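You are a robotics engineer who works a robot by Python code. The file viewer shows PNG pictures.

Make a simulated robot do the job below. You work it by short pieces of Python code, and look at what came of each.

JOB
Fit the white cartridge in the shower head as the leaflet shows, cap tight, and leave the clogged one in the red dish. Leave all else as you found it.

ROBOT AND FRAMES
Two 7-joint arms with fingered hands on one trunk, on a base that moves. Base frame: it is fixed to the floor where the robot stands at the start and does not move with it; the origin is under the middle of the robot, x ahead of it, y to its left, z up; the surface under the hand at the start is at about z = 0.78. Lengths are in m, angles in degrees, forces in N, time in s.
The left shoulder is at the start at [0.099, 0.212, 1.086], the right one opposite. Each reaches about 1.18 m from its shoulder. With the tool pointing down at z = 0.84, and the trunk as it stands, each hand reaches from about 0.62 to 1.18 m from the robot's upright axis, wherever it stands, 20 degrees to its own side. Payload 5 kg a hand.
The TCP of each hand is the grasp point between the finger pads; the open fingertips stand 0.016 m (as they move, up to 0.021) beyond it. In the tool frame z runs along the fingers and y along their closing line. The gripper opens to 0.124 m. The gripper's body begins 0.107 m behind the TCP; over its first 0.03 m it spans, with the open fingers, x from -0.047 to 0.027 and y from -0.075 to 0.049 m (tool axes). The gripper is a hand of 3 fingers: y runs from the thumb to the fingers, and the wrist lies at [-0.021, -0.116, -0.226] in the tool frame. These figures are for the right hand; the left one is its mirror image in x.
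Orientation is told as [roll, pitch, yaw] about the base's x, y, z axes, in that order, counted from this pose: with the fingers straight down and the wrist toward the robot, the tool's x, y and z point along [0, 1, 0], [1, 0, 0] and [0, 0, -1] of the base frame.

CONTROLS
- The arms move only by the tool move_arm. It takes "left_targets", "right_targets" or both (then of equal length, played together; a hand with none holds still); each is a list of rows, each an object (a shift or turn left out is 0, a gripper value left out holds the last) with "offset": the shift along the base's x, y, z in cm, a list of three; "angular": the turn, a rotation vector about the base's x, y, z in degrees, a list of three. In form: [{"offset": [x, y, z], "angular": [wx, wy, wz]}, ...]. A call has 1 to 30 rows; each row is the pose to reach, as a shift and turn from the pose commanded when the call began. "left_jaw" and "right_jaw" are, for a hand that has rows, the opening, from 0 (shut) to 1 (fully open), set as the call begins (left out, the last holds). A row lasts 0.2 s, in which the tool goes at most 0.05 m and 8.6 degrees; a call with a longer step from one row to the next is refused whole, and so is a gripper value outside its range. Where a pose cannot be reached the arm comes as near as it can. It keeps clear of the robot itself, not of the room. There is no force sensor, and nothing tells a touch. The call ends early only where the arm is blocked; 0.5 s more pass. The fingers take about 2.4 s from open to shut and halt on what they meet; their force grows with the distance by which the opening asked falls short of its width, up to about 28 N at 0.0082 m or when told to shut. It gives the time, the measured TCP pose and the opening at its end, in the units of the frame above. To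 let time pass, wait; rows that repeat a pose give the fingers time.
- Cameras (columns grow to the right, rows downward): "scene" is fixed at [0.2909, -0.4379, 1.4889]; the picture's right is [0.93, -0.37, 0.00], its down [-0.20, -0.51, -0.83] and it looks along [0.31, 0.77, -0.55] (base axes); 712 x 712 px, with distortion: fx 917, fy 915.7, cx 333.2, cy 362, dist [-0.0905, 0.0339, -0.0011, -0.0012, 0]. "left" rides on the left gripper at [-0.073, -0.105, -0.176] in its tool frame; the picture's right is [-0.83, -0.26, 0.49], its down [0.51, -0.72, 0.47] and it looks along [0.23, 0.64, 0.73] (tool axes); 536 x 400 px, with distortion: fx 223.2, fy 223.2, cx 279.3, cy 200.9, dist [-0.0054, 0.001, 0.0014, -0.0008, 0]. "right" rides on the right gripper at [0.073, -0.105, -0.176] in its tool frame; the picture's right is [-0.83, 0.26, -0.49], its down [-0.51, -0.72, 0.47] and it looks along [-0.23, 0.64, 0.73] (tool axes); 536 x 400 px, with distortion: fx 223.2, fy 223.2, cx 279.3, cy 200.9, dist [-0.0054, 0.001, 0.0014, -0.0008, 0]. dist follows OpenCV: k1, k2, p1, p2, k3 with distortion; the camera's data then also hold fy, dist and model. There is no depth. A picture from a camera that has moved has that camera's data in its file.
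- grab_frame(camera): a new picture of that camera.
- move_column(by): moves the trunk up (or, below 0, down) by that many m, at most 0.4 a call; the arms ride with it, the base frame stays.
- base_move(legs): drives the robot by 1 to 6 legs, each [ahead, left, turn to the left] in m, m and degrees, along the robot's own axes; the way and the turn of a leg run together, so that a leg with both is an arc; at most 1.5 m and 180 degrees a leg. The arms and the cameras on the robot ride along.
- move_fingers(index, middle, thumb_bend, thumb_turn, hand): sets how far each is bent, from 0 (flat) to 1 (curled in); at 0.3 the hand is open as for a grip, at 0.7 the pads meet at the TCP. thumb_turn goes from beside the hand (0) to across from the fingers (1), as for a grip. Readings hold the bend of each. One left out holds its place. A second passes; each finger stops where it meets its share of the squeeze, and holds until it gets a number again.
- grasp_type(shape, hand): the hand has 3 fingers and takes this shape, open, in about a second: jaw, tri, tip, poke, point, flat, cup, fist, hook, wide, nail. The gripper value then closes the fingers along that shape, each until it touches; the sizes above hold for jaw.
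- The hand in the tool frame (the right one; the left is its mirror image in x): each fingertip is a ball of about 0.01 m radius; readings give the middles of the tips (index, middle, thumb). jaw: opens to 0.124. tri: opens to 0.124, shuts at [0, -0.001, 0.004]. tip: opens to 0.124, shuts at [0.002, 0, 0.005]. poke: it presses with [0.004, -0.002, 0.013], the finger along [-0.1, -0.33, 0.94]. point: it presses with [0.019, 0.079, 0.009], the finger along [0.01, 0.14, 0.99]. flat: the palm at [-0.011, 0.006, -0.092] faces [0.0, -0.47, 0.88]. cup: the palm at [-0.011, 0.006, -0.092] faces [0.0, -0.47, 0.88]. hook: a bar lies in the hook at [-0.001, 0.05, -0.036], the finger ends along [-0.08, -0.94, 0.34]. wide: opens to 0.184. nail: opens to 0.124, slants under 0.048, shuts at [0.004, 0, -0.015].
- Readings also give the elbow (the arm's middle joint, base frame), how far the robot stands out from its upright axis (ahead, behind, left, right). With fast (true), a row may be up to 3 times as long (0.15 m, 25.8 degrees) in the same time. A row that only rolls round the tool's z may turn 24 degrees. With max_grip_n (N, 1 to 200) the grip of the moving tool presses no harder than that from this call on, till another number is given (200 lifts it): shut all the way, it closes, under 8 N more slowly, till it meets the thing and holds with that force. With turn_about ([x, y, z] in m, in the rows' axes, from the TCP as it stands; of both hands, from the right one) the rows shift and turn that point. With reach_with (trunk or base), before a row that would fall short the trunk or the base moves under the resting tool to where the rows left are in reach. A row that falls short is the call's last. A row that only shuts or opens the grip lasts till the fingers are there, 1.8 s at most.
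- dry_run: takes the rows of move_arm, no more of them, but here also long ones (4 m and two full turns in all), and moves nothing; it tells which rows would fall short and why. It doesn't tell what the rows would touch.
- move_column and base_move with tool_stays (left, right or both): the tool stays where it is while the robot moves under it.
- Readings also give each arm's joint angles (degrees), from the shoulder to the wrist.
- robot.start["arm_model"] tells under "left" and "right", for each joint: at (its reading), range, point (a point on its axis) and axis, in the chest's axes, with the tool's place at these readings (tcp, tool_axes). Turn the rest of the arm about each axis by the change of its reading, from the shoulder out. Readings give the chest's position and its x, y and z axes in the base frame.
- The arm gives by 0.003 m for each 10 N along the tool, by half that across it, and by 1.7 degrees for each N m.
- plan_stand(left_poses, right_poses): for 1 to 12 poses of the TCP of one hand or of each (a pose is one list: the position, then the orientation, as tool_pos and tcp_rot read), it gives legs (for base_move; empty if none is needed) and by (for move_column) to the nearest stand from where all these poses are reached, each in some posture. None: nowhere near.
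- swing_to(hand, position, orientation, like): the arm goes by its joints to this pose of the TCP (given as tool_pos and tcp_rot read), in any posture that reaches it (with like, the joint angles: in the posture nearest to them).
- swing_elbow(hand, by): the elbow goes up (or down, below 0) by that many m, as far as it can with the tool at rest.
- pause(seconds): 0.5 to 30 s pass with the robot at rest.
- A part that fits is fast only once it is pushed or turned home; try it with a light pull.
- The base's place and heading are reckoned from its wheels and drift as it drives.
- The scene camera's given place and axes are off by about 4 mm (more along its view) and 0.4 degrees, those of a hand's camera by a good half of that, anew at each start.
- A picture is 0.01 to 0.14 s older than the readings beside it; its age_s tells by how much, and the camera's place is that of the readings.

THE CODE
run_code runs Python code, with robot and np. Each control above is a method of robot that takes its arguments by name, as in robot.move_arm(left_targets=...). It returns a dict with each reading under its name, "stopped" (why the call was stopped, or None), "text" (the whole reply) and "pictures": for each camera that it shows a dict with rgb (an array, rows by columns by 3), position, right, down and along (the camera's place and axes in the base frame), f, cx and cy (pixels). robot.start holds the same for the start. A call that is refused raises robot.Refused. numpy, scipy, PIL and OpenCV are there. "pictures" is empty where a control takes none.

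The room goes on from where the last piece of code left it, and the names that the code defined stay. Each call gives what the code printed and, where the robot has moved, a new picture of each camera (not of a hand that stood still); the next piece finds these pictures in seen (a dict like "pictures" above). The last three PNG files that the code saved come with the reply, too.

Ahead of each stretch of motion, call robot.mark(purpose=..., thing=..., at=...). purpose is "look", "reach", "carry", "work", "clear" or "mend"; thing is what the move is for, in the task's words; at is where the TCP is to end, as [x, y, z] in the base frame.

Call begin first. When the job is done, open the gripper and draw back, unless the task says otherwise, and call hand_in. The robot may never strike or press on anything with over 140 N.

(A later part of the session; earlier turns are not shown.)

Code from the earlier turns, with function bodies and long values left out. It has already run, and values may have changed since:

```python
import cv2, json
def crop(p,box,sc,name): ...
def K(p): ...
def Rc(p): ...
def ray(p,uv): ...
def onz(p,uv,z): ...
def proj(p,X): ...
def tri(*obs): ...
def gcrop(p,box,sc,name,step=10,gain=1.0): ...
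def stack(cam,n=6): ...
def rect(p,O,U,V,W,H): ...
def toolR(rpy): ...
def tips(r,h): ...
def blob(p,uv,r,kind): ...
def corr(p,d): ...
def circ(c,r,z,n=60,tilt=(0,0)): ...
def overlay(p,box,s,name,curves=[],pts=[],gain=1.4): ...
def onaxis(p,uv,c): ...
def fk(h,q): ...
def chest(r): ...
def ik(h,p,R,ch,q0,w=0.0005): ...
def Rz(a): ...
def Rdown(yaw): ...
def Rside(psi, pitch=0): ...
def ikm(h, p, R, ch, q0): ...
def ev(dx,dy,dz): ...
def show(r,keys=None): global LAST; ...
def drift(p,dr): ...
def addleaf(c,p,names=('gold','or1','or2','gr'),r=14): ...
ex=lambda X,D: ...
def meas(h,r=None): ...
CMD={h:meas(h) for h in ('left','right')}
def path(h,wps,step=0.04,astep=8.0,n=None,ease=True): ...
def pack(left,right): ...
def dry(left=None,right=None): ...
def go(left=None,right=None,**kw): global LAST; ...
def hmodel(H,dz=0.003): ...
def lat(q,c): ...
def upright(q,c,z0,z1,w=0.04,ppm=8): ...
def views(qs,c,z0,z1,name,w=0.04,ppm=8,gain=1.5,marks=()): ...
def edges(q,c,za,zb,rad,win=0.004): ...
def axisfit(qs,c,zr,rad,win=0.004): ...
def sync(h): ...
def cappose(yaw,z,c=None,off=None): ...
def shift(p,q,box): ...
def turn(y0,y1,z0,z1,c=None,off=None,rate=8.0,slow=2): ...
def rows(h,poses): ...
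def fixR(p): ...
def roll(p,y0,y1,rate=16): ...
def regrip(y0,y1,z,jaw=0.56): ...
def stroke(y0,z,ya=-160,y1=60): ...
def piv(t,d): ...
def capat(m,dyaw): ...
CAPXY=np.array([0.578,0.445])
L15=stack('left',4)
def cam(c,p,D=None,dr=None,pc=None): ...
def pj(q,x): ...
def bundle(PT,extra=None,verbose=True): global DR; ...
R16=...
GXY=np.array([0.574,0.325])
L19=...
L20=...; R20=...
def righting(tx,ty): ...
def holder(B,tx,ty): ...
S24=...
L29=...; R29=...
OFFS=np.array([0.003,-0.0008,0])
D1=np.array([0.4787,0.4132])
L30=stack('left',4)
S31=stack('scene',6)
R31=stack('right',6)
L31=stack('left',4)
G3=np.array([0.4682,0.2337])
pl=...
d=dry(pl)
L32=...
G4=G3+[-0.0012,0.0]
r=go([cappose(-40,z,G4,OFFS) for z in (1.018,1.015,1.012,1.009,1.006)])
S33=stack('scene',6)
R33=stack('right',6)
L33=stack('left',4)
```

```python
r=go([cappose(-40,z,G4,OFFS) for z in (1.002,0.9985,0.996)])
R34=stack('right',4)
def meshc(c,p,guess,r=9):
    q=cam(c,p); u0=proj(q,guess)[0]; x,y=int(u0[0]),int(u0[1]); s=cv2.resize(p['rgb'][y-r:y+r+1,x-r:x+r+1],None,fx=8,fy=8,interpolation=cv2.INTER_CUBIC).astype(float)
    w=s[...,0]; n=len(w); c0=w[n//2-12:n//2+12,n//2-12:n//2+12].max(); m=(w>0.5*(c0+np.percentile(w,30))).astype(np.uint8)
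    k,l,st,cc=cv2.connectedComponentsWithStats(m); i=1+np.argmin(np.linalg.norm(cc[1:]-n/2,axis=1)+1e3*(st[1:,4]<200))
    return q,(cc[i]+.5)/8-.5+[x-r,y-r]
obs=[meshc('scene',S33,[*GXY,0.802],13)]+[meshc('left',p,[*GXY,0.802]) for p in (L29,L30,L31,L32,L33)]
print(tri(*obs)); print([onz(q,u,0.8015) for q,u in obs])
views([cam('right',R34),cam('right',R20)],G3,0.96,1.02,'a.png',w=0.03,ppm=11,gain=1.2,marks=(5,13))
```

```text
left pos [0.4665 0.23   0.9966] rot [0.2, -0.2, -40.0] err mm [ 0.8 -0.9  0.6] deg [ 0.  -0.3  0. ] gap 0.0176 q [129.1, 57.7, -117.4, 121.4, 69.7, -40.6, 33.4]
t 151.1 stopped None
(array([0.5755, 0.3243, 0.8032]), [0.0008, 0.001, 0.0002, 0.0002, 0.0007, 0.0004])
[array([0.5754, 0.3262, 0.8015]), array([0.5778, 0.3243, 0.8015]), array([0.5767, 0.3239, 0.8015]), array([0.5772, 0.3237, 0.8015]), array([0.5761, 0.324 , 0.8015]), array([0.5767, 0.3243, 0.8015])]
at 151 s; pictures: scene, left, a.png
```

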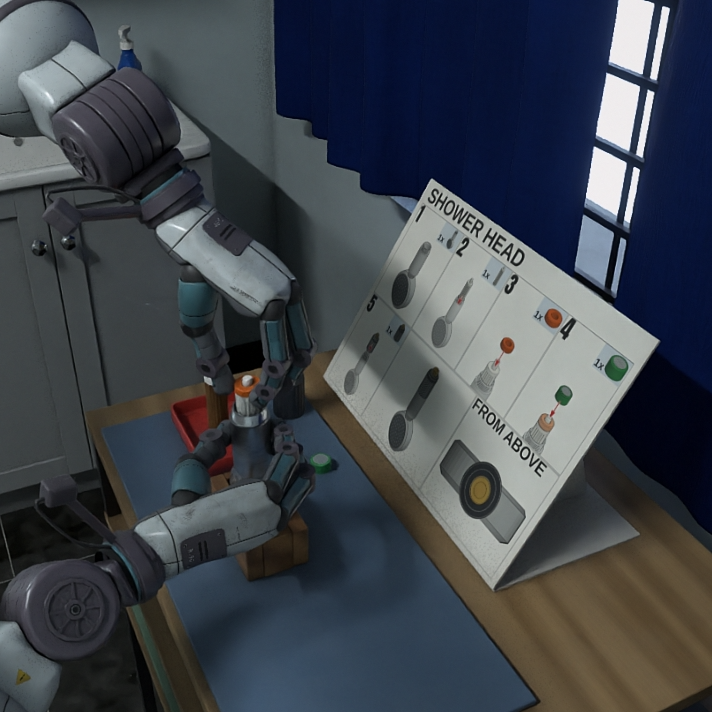

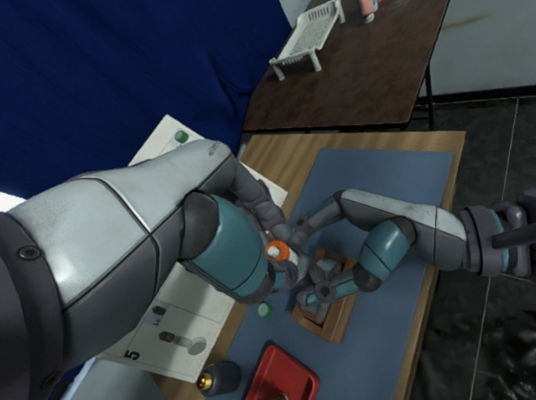

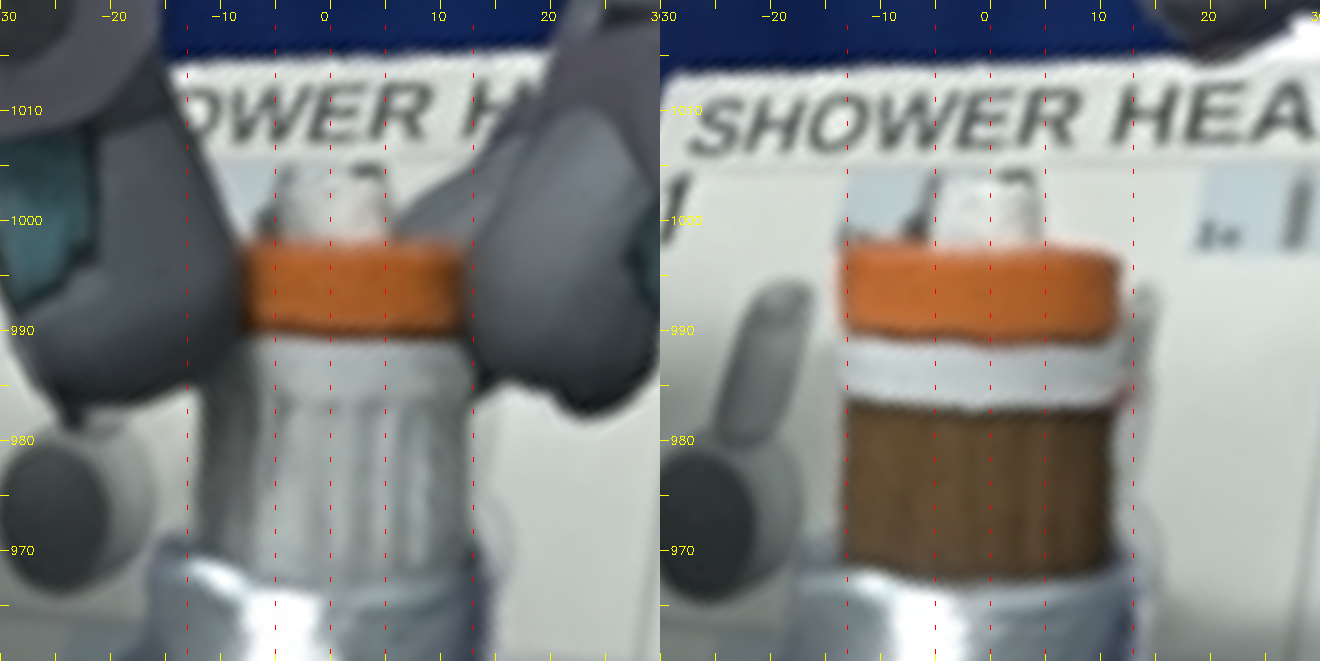

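```python
robot.mark(purpose='clear',thing='orange ring',at=[*G4,1.03])
r=go([CMD['left']],left_jaw=0.33); print(r['left_fingertips'])
GX2=np.array([0.5757,0.3248])
pl=path('left',[cappose(-40,1.03,G4,OFFS)+(0.018,),cappose(-52,1.03,[0.515,0.275],OFFS),cappose(-78,0.95,[0.568,0.321],OFFS),cappose(-85,0.84,GX2,OFFS),cappose(-85,0.815,GX2,OFFS)+(0.015,),cappose(-85,0.8057,GX2,OFFS)+(0.005,)])
d=dry(pl)
if 'every row' in d['text']:
    robot.mark(purpose='reach',thing='green strainer',at=pl[-1][0].tolist())
    r=go(pl); print(r['left_fingertips'])
    L35=stack('left',4); R35=stack('right',6); S35=stack('scene',6)
    views([cam('left',L35)],GX2,0.76,0.85,'a.png',w=0.04,ppm=8,gain=1.6,marks=(12,))
    views([cam('scene',S35),cam('right',R35)],G3,0.96,1.02,'b.png',w=0.03,ppm=11,gain=1.2,marks=(5,13))
```

```text
left pos [0.466  0.2296 0.9956] rot [0.2, -0.2, -40.0] err mm [ 0.3 -1.3 -0.4] deg [ 0.  -0.3  0. ] gap 0.0393 q [129.0, 57.7, -117.4, 121.4, 69.6, -40.5, 33.5]
t 152.5 stopped None
[[-0.0091, 0.0304, 0.0055], [0.0157, 0.0298, 0.0046], [0.0, -0.0327, 0.0037]]
14 0 every row is in reach
left fingertips at the last pose, as now bent (base frame): [[0.566, 0.292, 0.801], [0.591, 0.294, 0.801], [0.57, 0.355, 0.802]]
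left pos [0.5731 0.3226 0.8059] rot [0.0, 0.1, -84.8] err mm [ 0.3 -1.1  0.2] deg [0.1 0.  0.2] gap 0.0397 q [101.9, 47.5, -104.6, 77.3, 126.8, -49.7, -75.1]
t 155.5 stopped None
[[-0.0091, 0.0304, 0.0055], [0.0157, 0.0298, 0.0046], [0.0, -0.0327, 0.0037]]
at 156 s; pictures: scene, left, a.png, b.png
```

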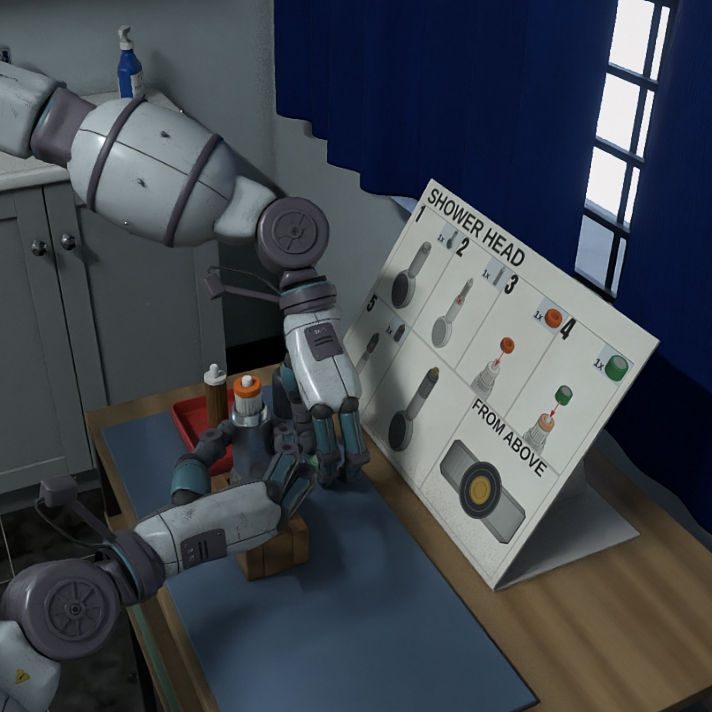

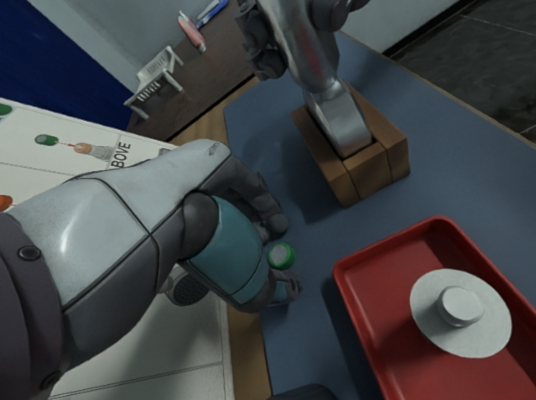

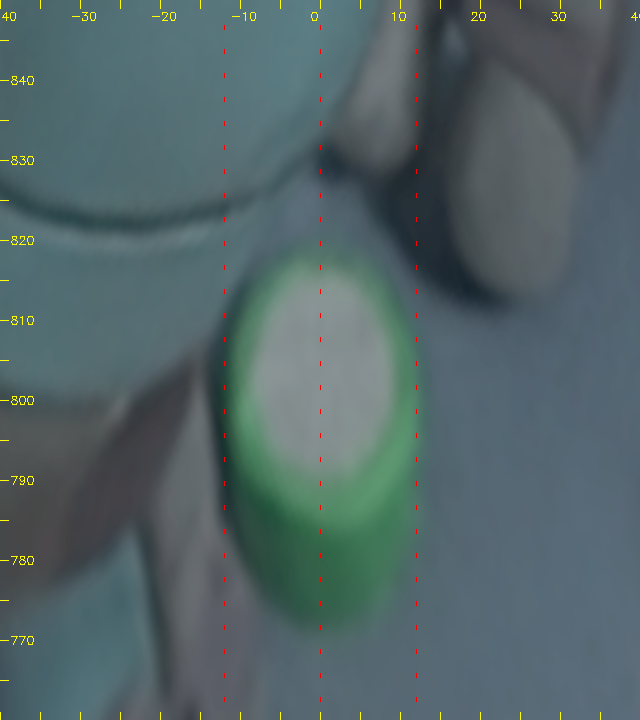

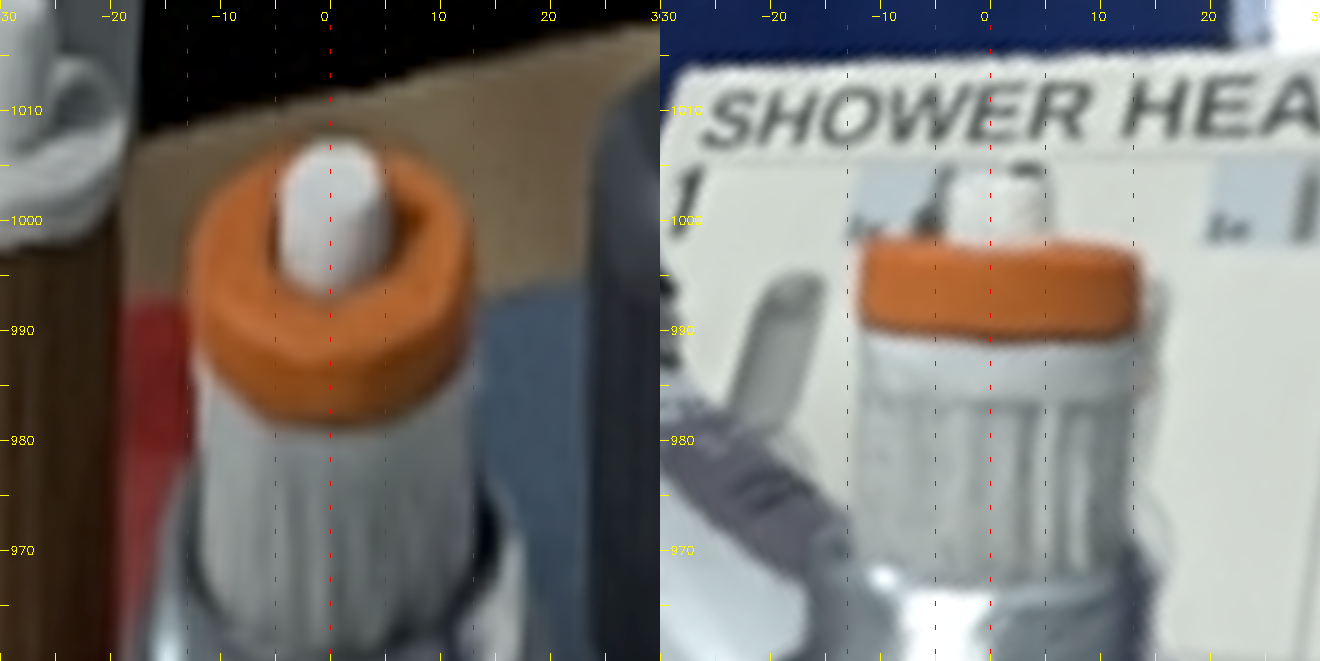

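```python
r=go([CMD['left']],left_jaw=0,max_grip_n=4); print(r['left_fingertips'],r['left_bend'])
L36=stack('left',4)
if r['left_finger_gap']>0.009:
    robot.mark(purpose='carry',thing='green strainer',at=[*G4,1.03])
    r=go([cappose(-85,z,GX2,OFFS) for z in (0.809,0.815,0.823)]); print(r['left_fingertips'])
L37=stack('left',4)
a=np.hstack([p['rgb'][215:295,245:320] for p in (L19,L36,L37)])
gcrop(a,(0,0,225,80),7,'a.png',gain=1.6,step=1000)
```

```text
left pos [0.573  0.3225 0.8058] rot [0.0, 0.1, -84.8] err mm [ 0.2 -1.2  0.1] deg [0.1 0.  0.2] gap 0.0119 q [101.9, 47.5, -104.6, 77.3, 126.8, -49.6, -75.0]
t 156.9 stopped None
[[-0.0091, 0.0153, 0.0053], [0.0159, 0.0145, 0.0047], [0.0001, -0.0206, 0.0036]] [0.66, 0.66, 0.65, 1.0]
left pos [0.5728 0.3227 0.8232] rot [0.0, 0.1, -84.8] err mm [ 0.  -1.   0.2] deg [0.1 0.  0.2] gap 0.0125 q [103.0, 48.3, -104.2, 78.8, 126.0, -50.4, -73.5]
t 158.0 stopped None
[[-0.0091, 0.0153, 0.0053], [0.0154, 0.016, 0.0047], [0.0001, -0.0206, 0.0036]]
at 158 s; pictures: scene, left, a.png
```

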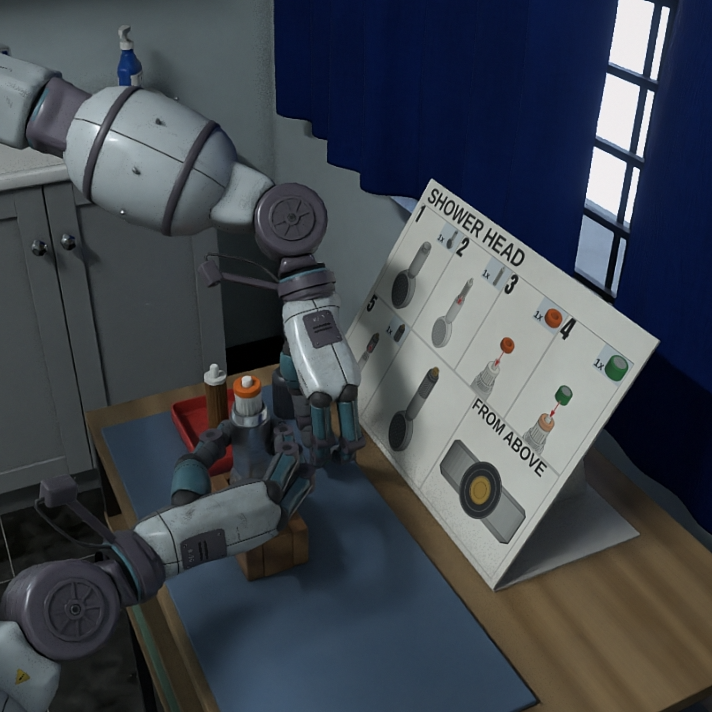

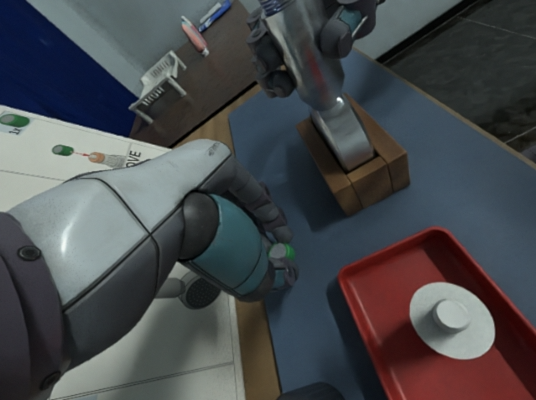

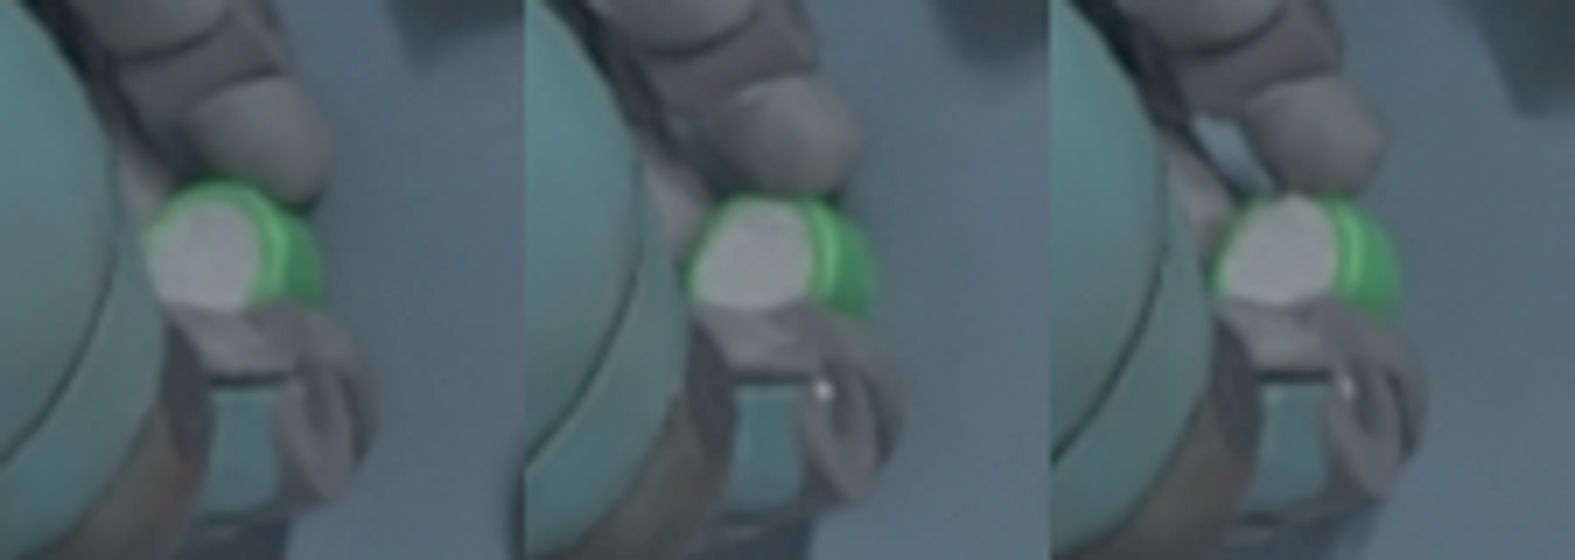

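```python
pl=path('left',[cappose(-83,0.88,GX2,OFFS)+(0.025,),cappose(-72,0.99,[0.562,0.315],OFFS),cappose(-52,1.046,[0.51,0.27],OFFS),cappose(-40,1.036,G4,OFFS)+(0.022,)],step=0.032)
d=dry(pl)
if 'every row' in d['text']:
    r=go(pl); print(r['left_fingertips'])
    S38=stack('scene',8); R38=stack('right',8); L38=stack('left',6)
    views([cam('scene',S38),cam('right',R38),cam('left',L38)],G3,0.98,1.055,'a.png',w=0.024,ppm=11,gain=1.3,marks=(5,12))
```

```text
12 0 every row is in reach
left fingertips at the last pose, as now bent (base frame): [[0.471, 0.213, 1.031], [0.488, 0.232, 1.031], [0.45, 0.243, 1.032]]
left pos [0.4666 0.2288 1.0364] rot [-0.1, -0.1, -39.9] err mm [ 0.9 -2.1  0.4] deg [-0.1 -0.   0.1] gap 0.0122 q [134.3, 57.4, -119.2, 121.7, 75.2, -41.2, 31.7]
t 160.9 stopped None
[[-0.0091, 0.0153, 0.0053], [0.0164, 0.0156, 0.005], [0.0001, -0.0206, 0.0036]]
at 161 s; pictures: scene, left, a.png
```

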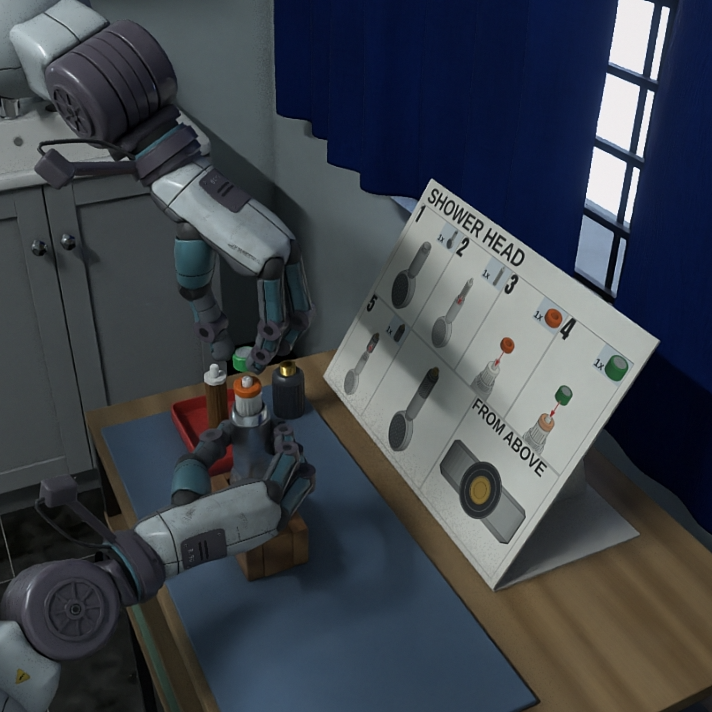

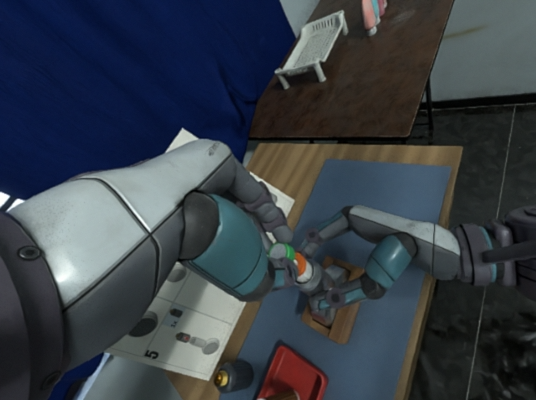

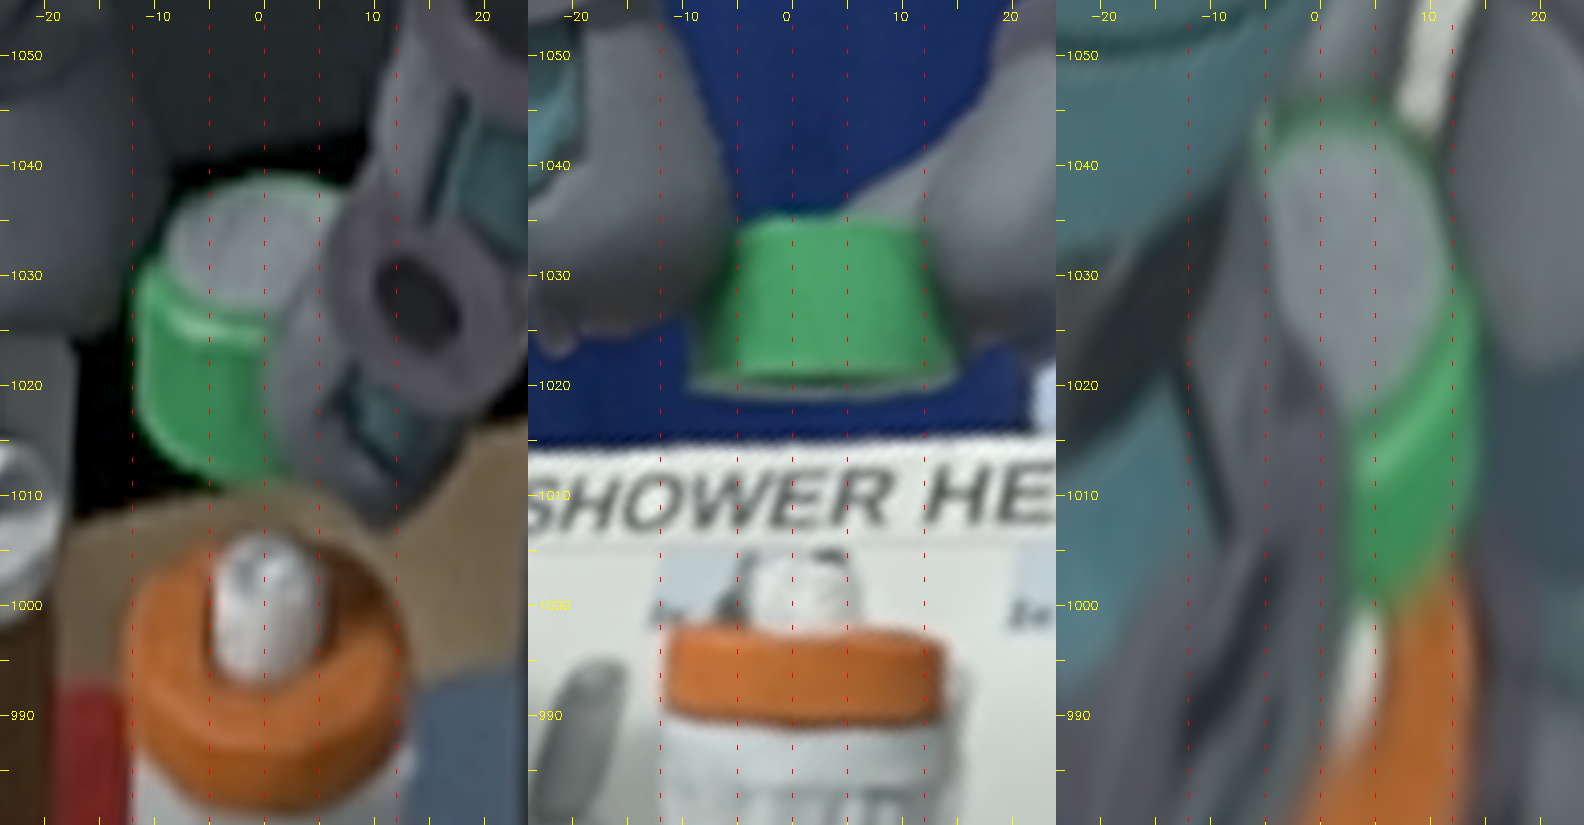

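```python
G5=G4+[0.0005,0.0018]
robot.mark(purpose='carry',thing='green strainer',at=[*G5,1.0125])
r=go([cappose(-40,z,G5,OFFS) for z in (1.032,1.027,1.023,1.020,1.017)]); print(r['left_fingertips'])
S39=stack('scene',6); R39=stack('right',6); L39=stack('left',4)
views([cam('scene',S39),cam('right',R39),cam('left',L39)],G3,0.975,1.04,'a.png',w=0.024,ppm=11,gain=1.3,marks=(5,12))
```

```text
left pos [0.4659 0.2327 1.0172] rot [-0.1, -0.1, -39.9] err mm [-0.3  0.   0.2] deg [-0.1 -0.   0.1] gap 0.0131 q [132.3, 57.5, -119.5, 121.4, 72.9, -40.2, 32.3]
t 162.4 stopped None
[[-0.0091, 0.0153, 0.0053], [0.0158, 0.0157, 0.0053], [0.0001, -0.0206, 0.0036]]
at 162 s; pictures: scene, left, a.png
```

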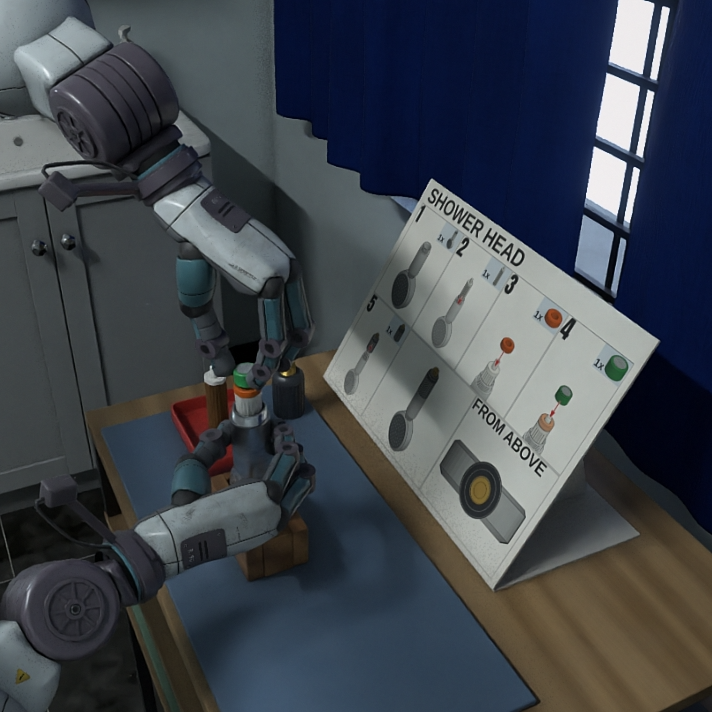

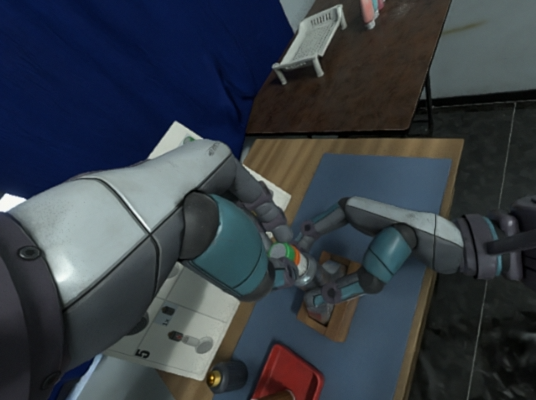

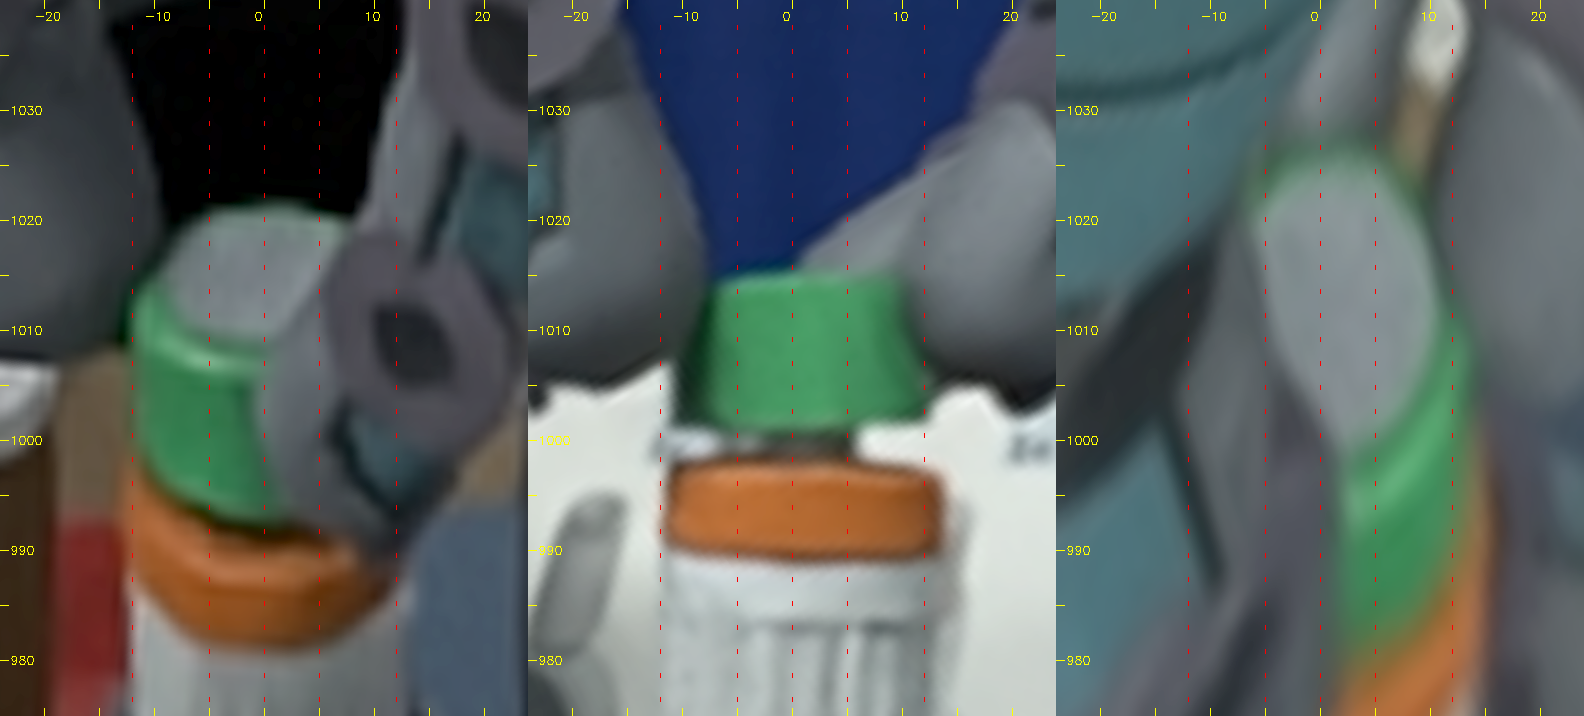

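```python
r=go([cappose(-40,z,G5,OFFS) for z in (1.0145,1.0125)])
R40=stack('right',4)
robot.mark(purpose='clear',thing='green strainer',at=[*G5,1.045])
r=go([CMD['left']],left_jaw=0.33); print(r['left_fingertips'])
S41=stack('scene',6); R41=stack('right',6); L41=stack('left',6)
views([cam('scene',S41),cam('right',R41),cam('right',R16)],G3,0.96,1.03,'a.png',w=0.024,ppm=11,gain=1.3,marks=(12,))
views([cam('scene',S24),cam('left',L41),cam('left',L20),cam('right',R29)],CAPXY,0.76,0.89,'b.png',w=0.03,ppm=6,gain=1.6,marks=(20,))
```

```text
left pos [0.4654 0.2307 1.0139] rot [-0.1, -0.1, -40.0] err mm [-0.8 -2.   1.4] deg [-0.1 -0.  -0. ] gap 0.0131 q [133.8, 57.1, -121.0, 121.5, 72.8, -39.4, 32.9]
t 163.3 stopped None
left pos [0.4658 0.2323 1.0127] rot [-0.1, -0.1, -39.9] err mm [-0.4 -0.4  0.2] deg [-0.1 -0.   0.1] gap 0.0367 q [133.7, 57.1, -121.0, 121.5, 72.7, -39.3, 32.9]
t 168.4 stopped None
[[-0.0093, 0.0298, 0.0053], [0.016, 0.0298, 0.0054], [0.0001, -0.0315, 0.0034]]
at 168 s; pictures: scene, left, a.png, b.png
```

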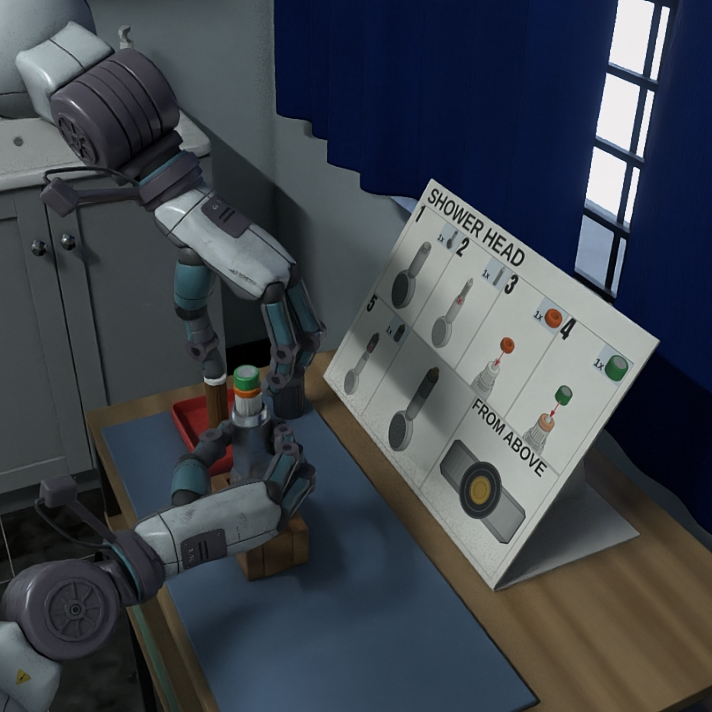

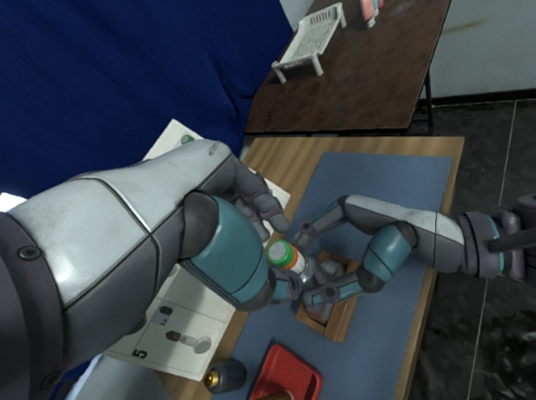

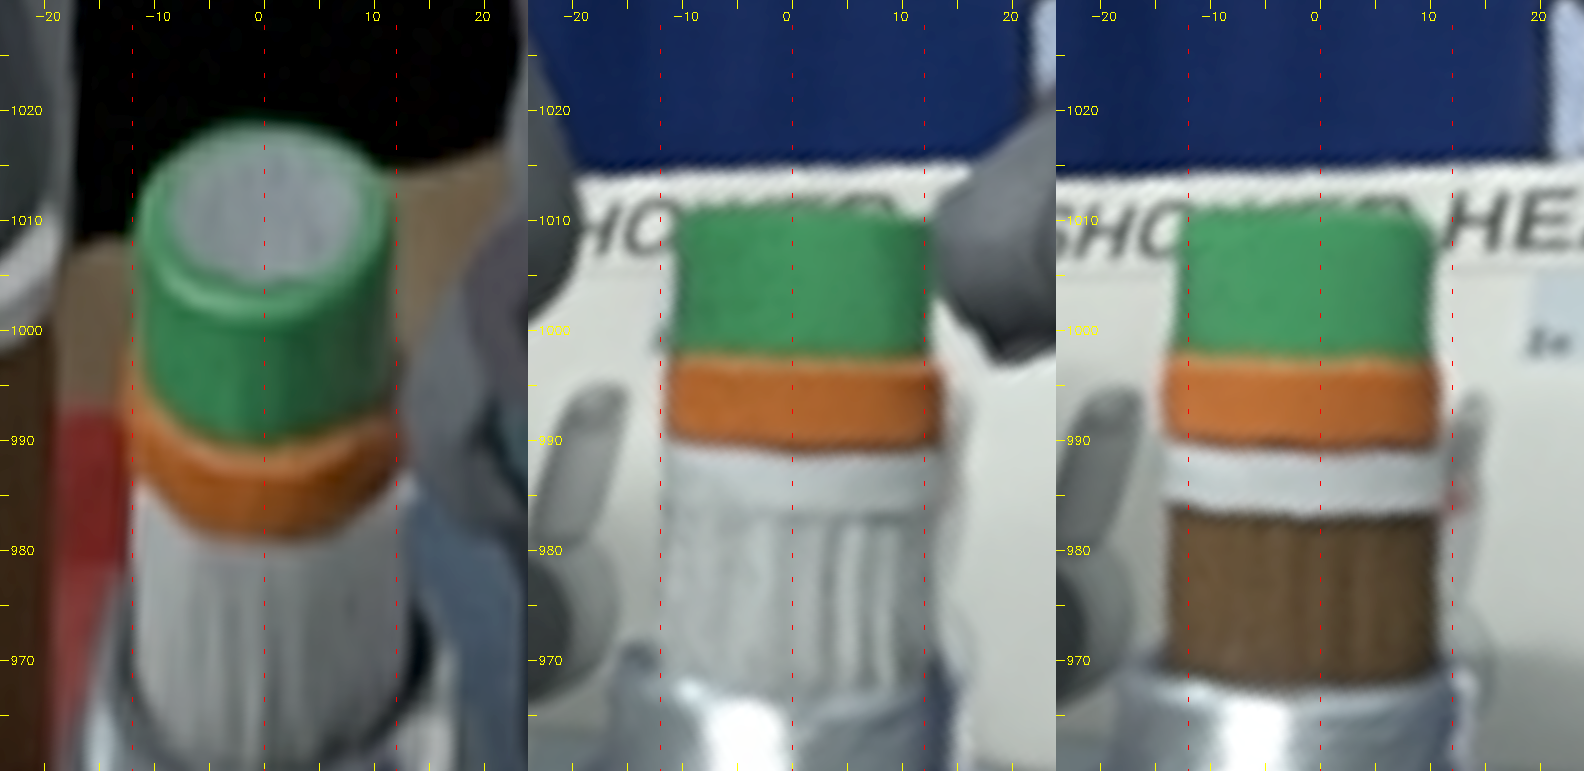

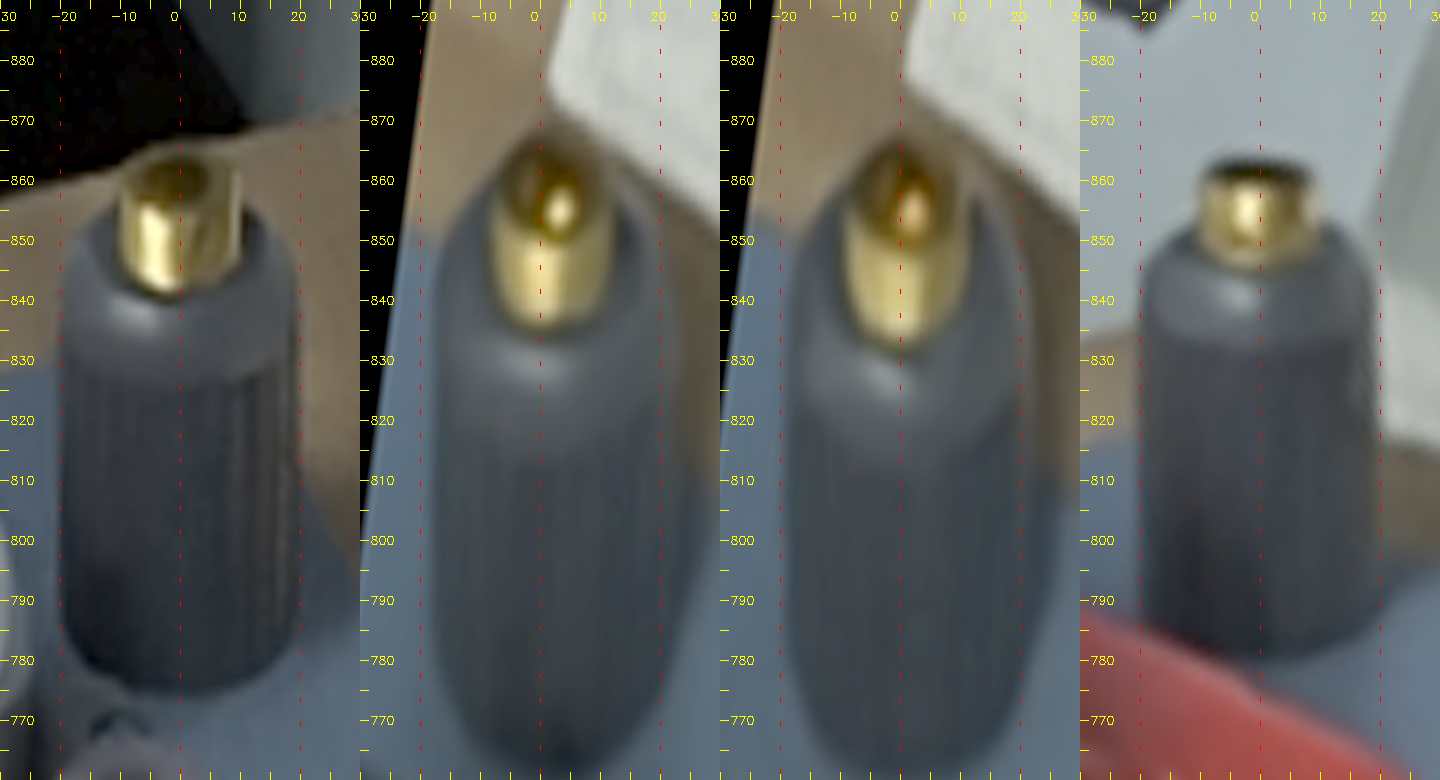

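```python
CX2=np.array([0.5779,0.4443]); OFFC=np.array([0.003,-0.0008,0])
pl=path('left',[cappose(-40,1.045,G5,OFFS)+(0.018,),cappose(-54,1.04,[0.51,0.30],OFFC),cappose(-80,0.94,[0.572,0.433],OFFC),cappose(-85,0.885,CX2,OFFC),cappose(-85,0.8215,CX2,OFFC)+(0.018,)])
d=dry(pl)
if 'every row' in d['text']:
    robot.mark(purpose='reach',thing='cap',at=pl[-1][0].tolist())
    r=go(pl,left_jaw=0.52)
    r=go([CMD['left']],left_jaw=0,max_grip_n=9); print(r['left_fingertips'])
    S42=stack('scene',4); L42=stack('left',4); R42=stack('right',6)
    views([cam('scene',S42),cam('left',L42),cam('right',R42)],CX2,0.76,0.89,'a.png',w=0.04,ppm=6,gain=1.6,marks=(20,))
    views([cam('scene',S42),cam('right',R42),cam('left',L31),cam('left',L15)],G3,0.87,1.03,'b.png',w=0.03,ppm=6,gain=1.4,marks=(13,20))
```

```text
15 0 every row is in reach
left fingertips at the last pose, as now bent (base frame): [[0.569, 0.411, 0.817], [0.594, 0.414, 0.817], [0.572, 0.473, 0.818]]
left pos [0.5747 0.4426 0.8217] rot [0.1, 0.0, -84.8] err mm [-0.3 -0.6  0.2] deg [ 0.  -0.1  0.2] gap 0.0615 q [103.3, 53.1, -105.6, 70.9, 133.2, -57.2, -86.8]
t 171.7 stopped None
left pos [0.5746 0.4423 0.8212] rot [0.1, 0.0, -84.8] err mm [-0.4 -0.9 -0.3] deg [ 0.  -0.1  0.2] gap 0.033 q [103.2, 53.1, -105.6, 70.9, 133.1, -57.1, -86.7]
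t 173.6 stopped None
[[-0.0088, 0.0252, 0.0049], [0.0148, 0.0252, 0.0055], [-0.0002, -0.0281, 0.0036]]
at 174 s; pictures: scene, left, a.png, b.png
```

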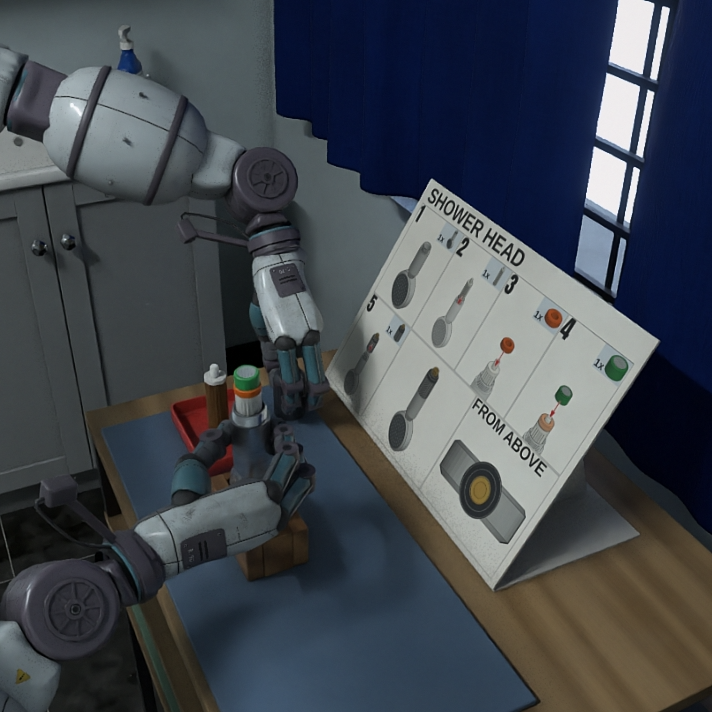

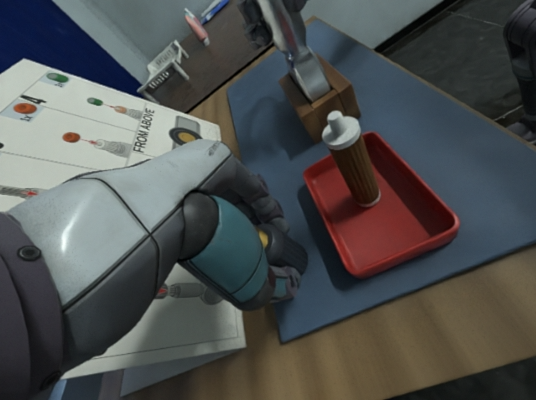

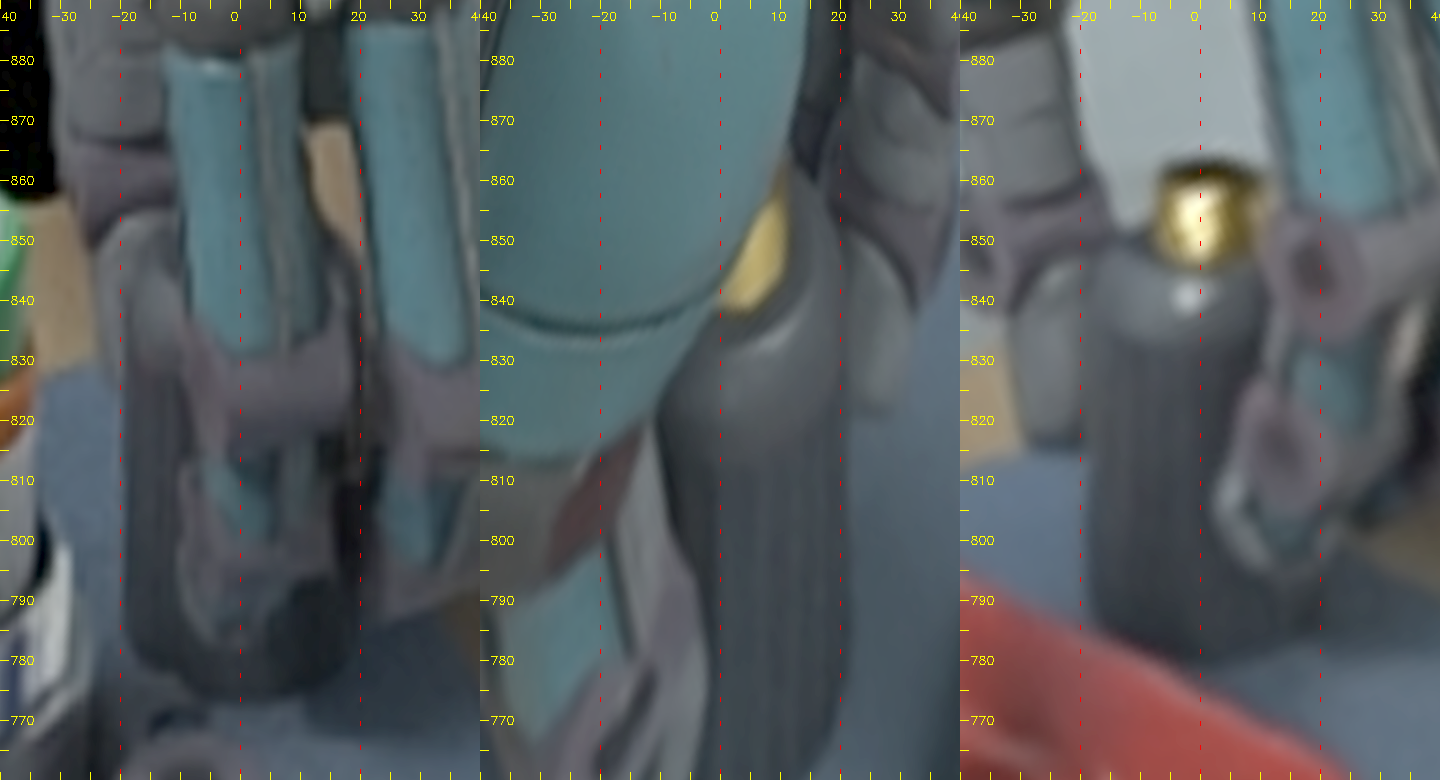

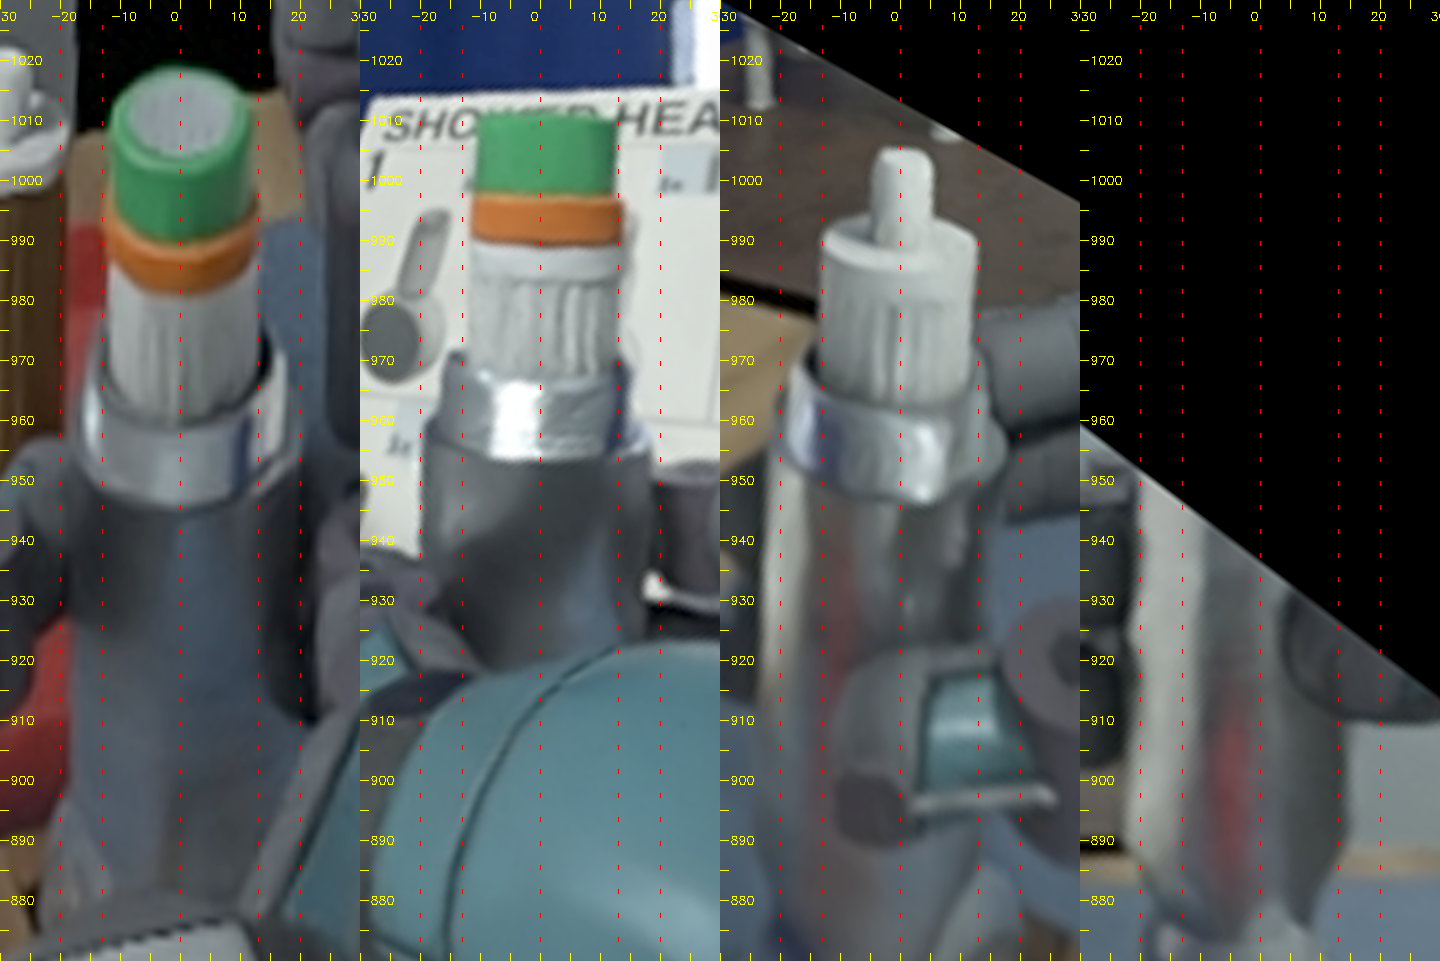

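```python
N0=np.array([0.4685,0.2348])
pl=path('left',[cappose(-83,0.86,CX2,OFFC)+(0.02,),cappose(-55,0.99,[0.565,0.42],OFFC),cappose(5,1.07,[0.51,0.31],OFFC),cappose(52,1.066,N0+[0.001,0.003],OFFC),cappose(55,1.056,N0,OFFC)+(0.008,)])
d=dry(pl)
if 'every row' in d['text']:
    robot.mark(purpose='carry',thing='cap',at=pl[-1][0].tolist())
    r=go(pl); print(r['left_fingertips'])
    S43=stack('scene',8); R43=stack('right',8); L43=stack('left',6)
    views([cam('scene',S43),cam('right',R43),cam('left',L43)],N0,0.94,1.11,'a.png',w=0.035,ppm=7,gain=1.5,marks=(13,20))
```

```text
22 0 every row is in reach
left fingertips at the last pose, as now bent (base frame): [[0.493, 0.248, 1.051], [0.473, 0.262, 1.051], [0.455, 0.21, 1.052]]
left pos [0.4705 0.2337 1.057 ] rot [0.1, 0.2, 54.8] err mm [-0.9 -0.   1. ] deg [-0.1  0.2 -0.2] gap 0.0316 q [135.2, 36.9, -116.5, 119.5, 73.2, -96.4, 135.0]
t 178.4 stopped None
[[-0.0088, 0.0252, 0.0049], [0.016, 0.0253, 0.0052], [-0.0007, -0.0278, 0.0039]]
at 178 s; pictures: scene, left, a.png
```

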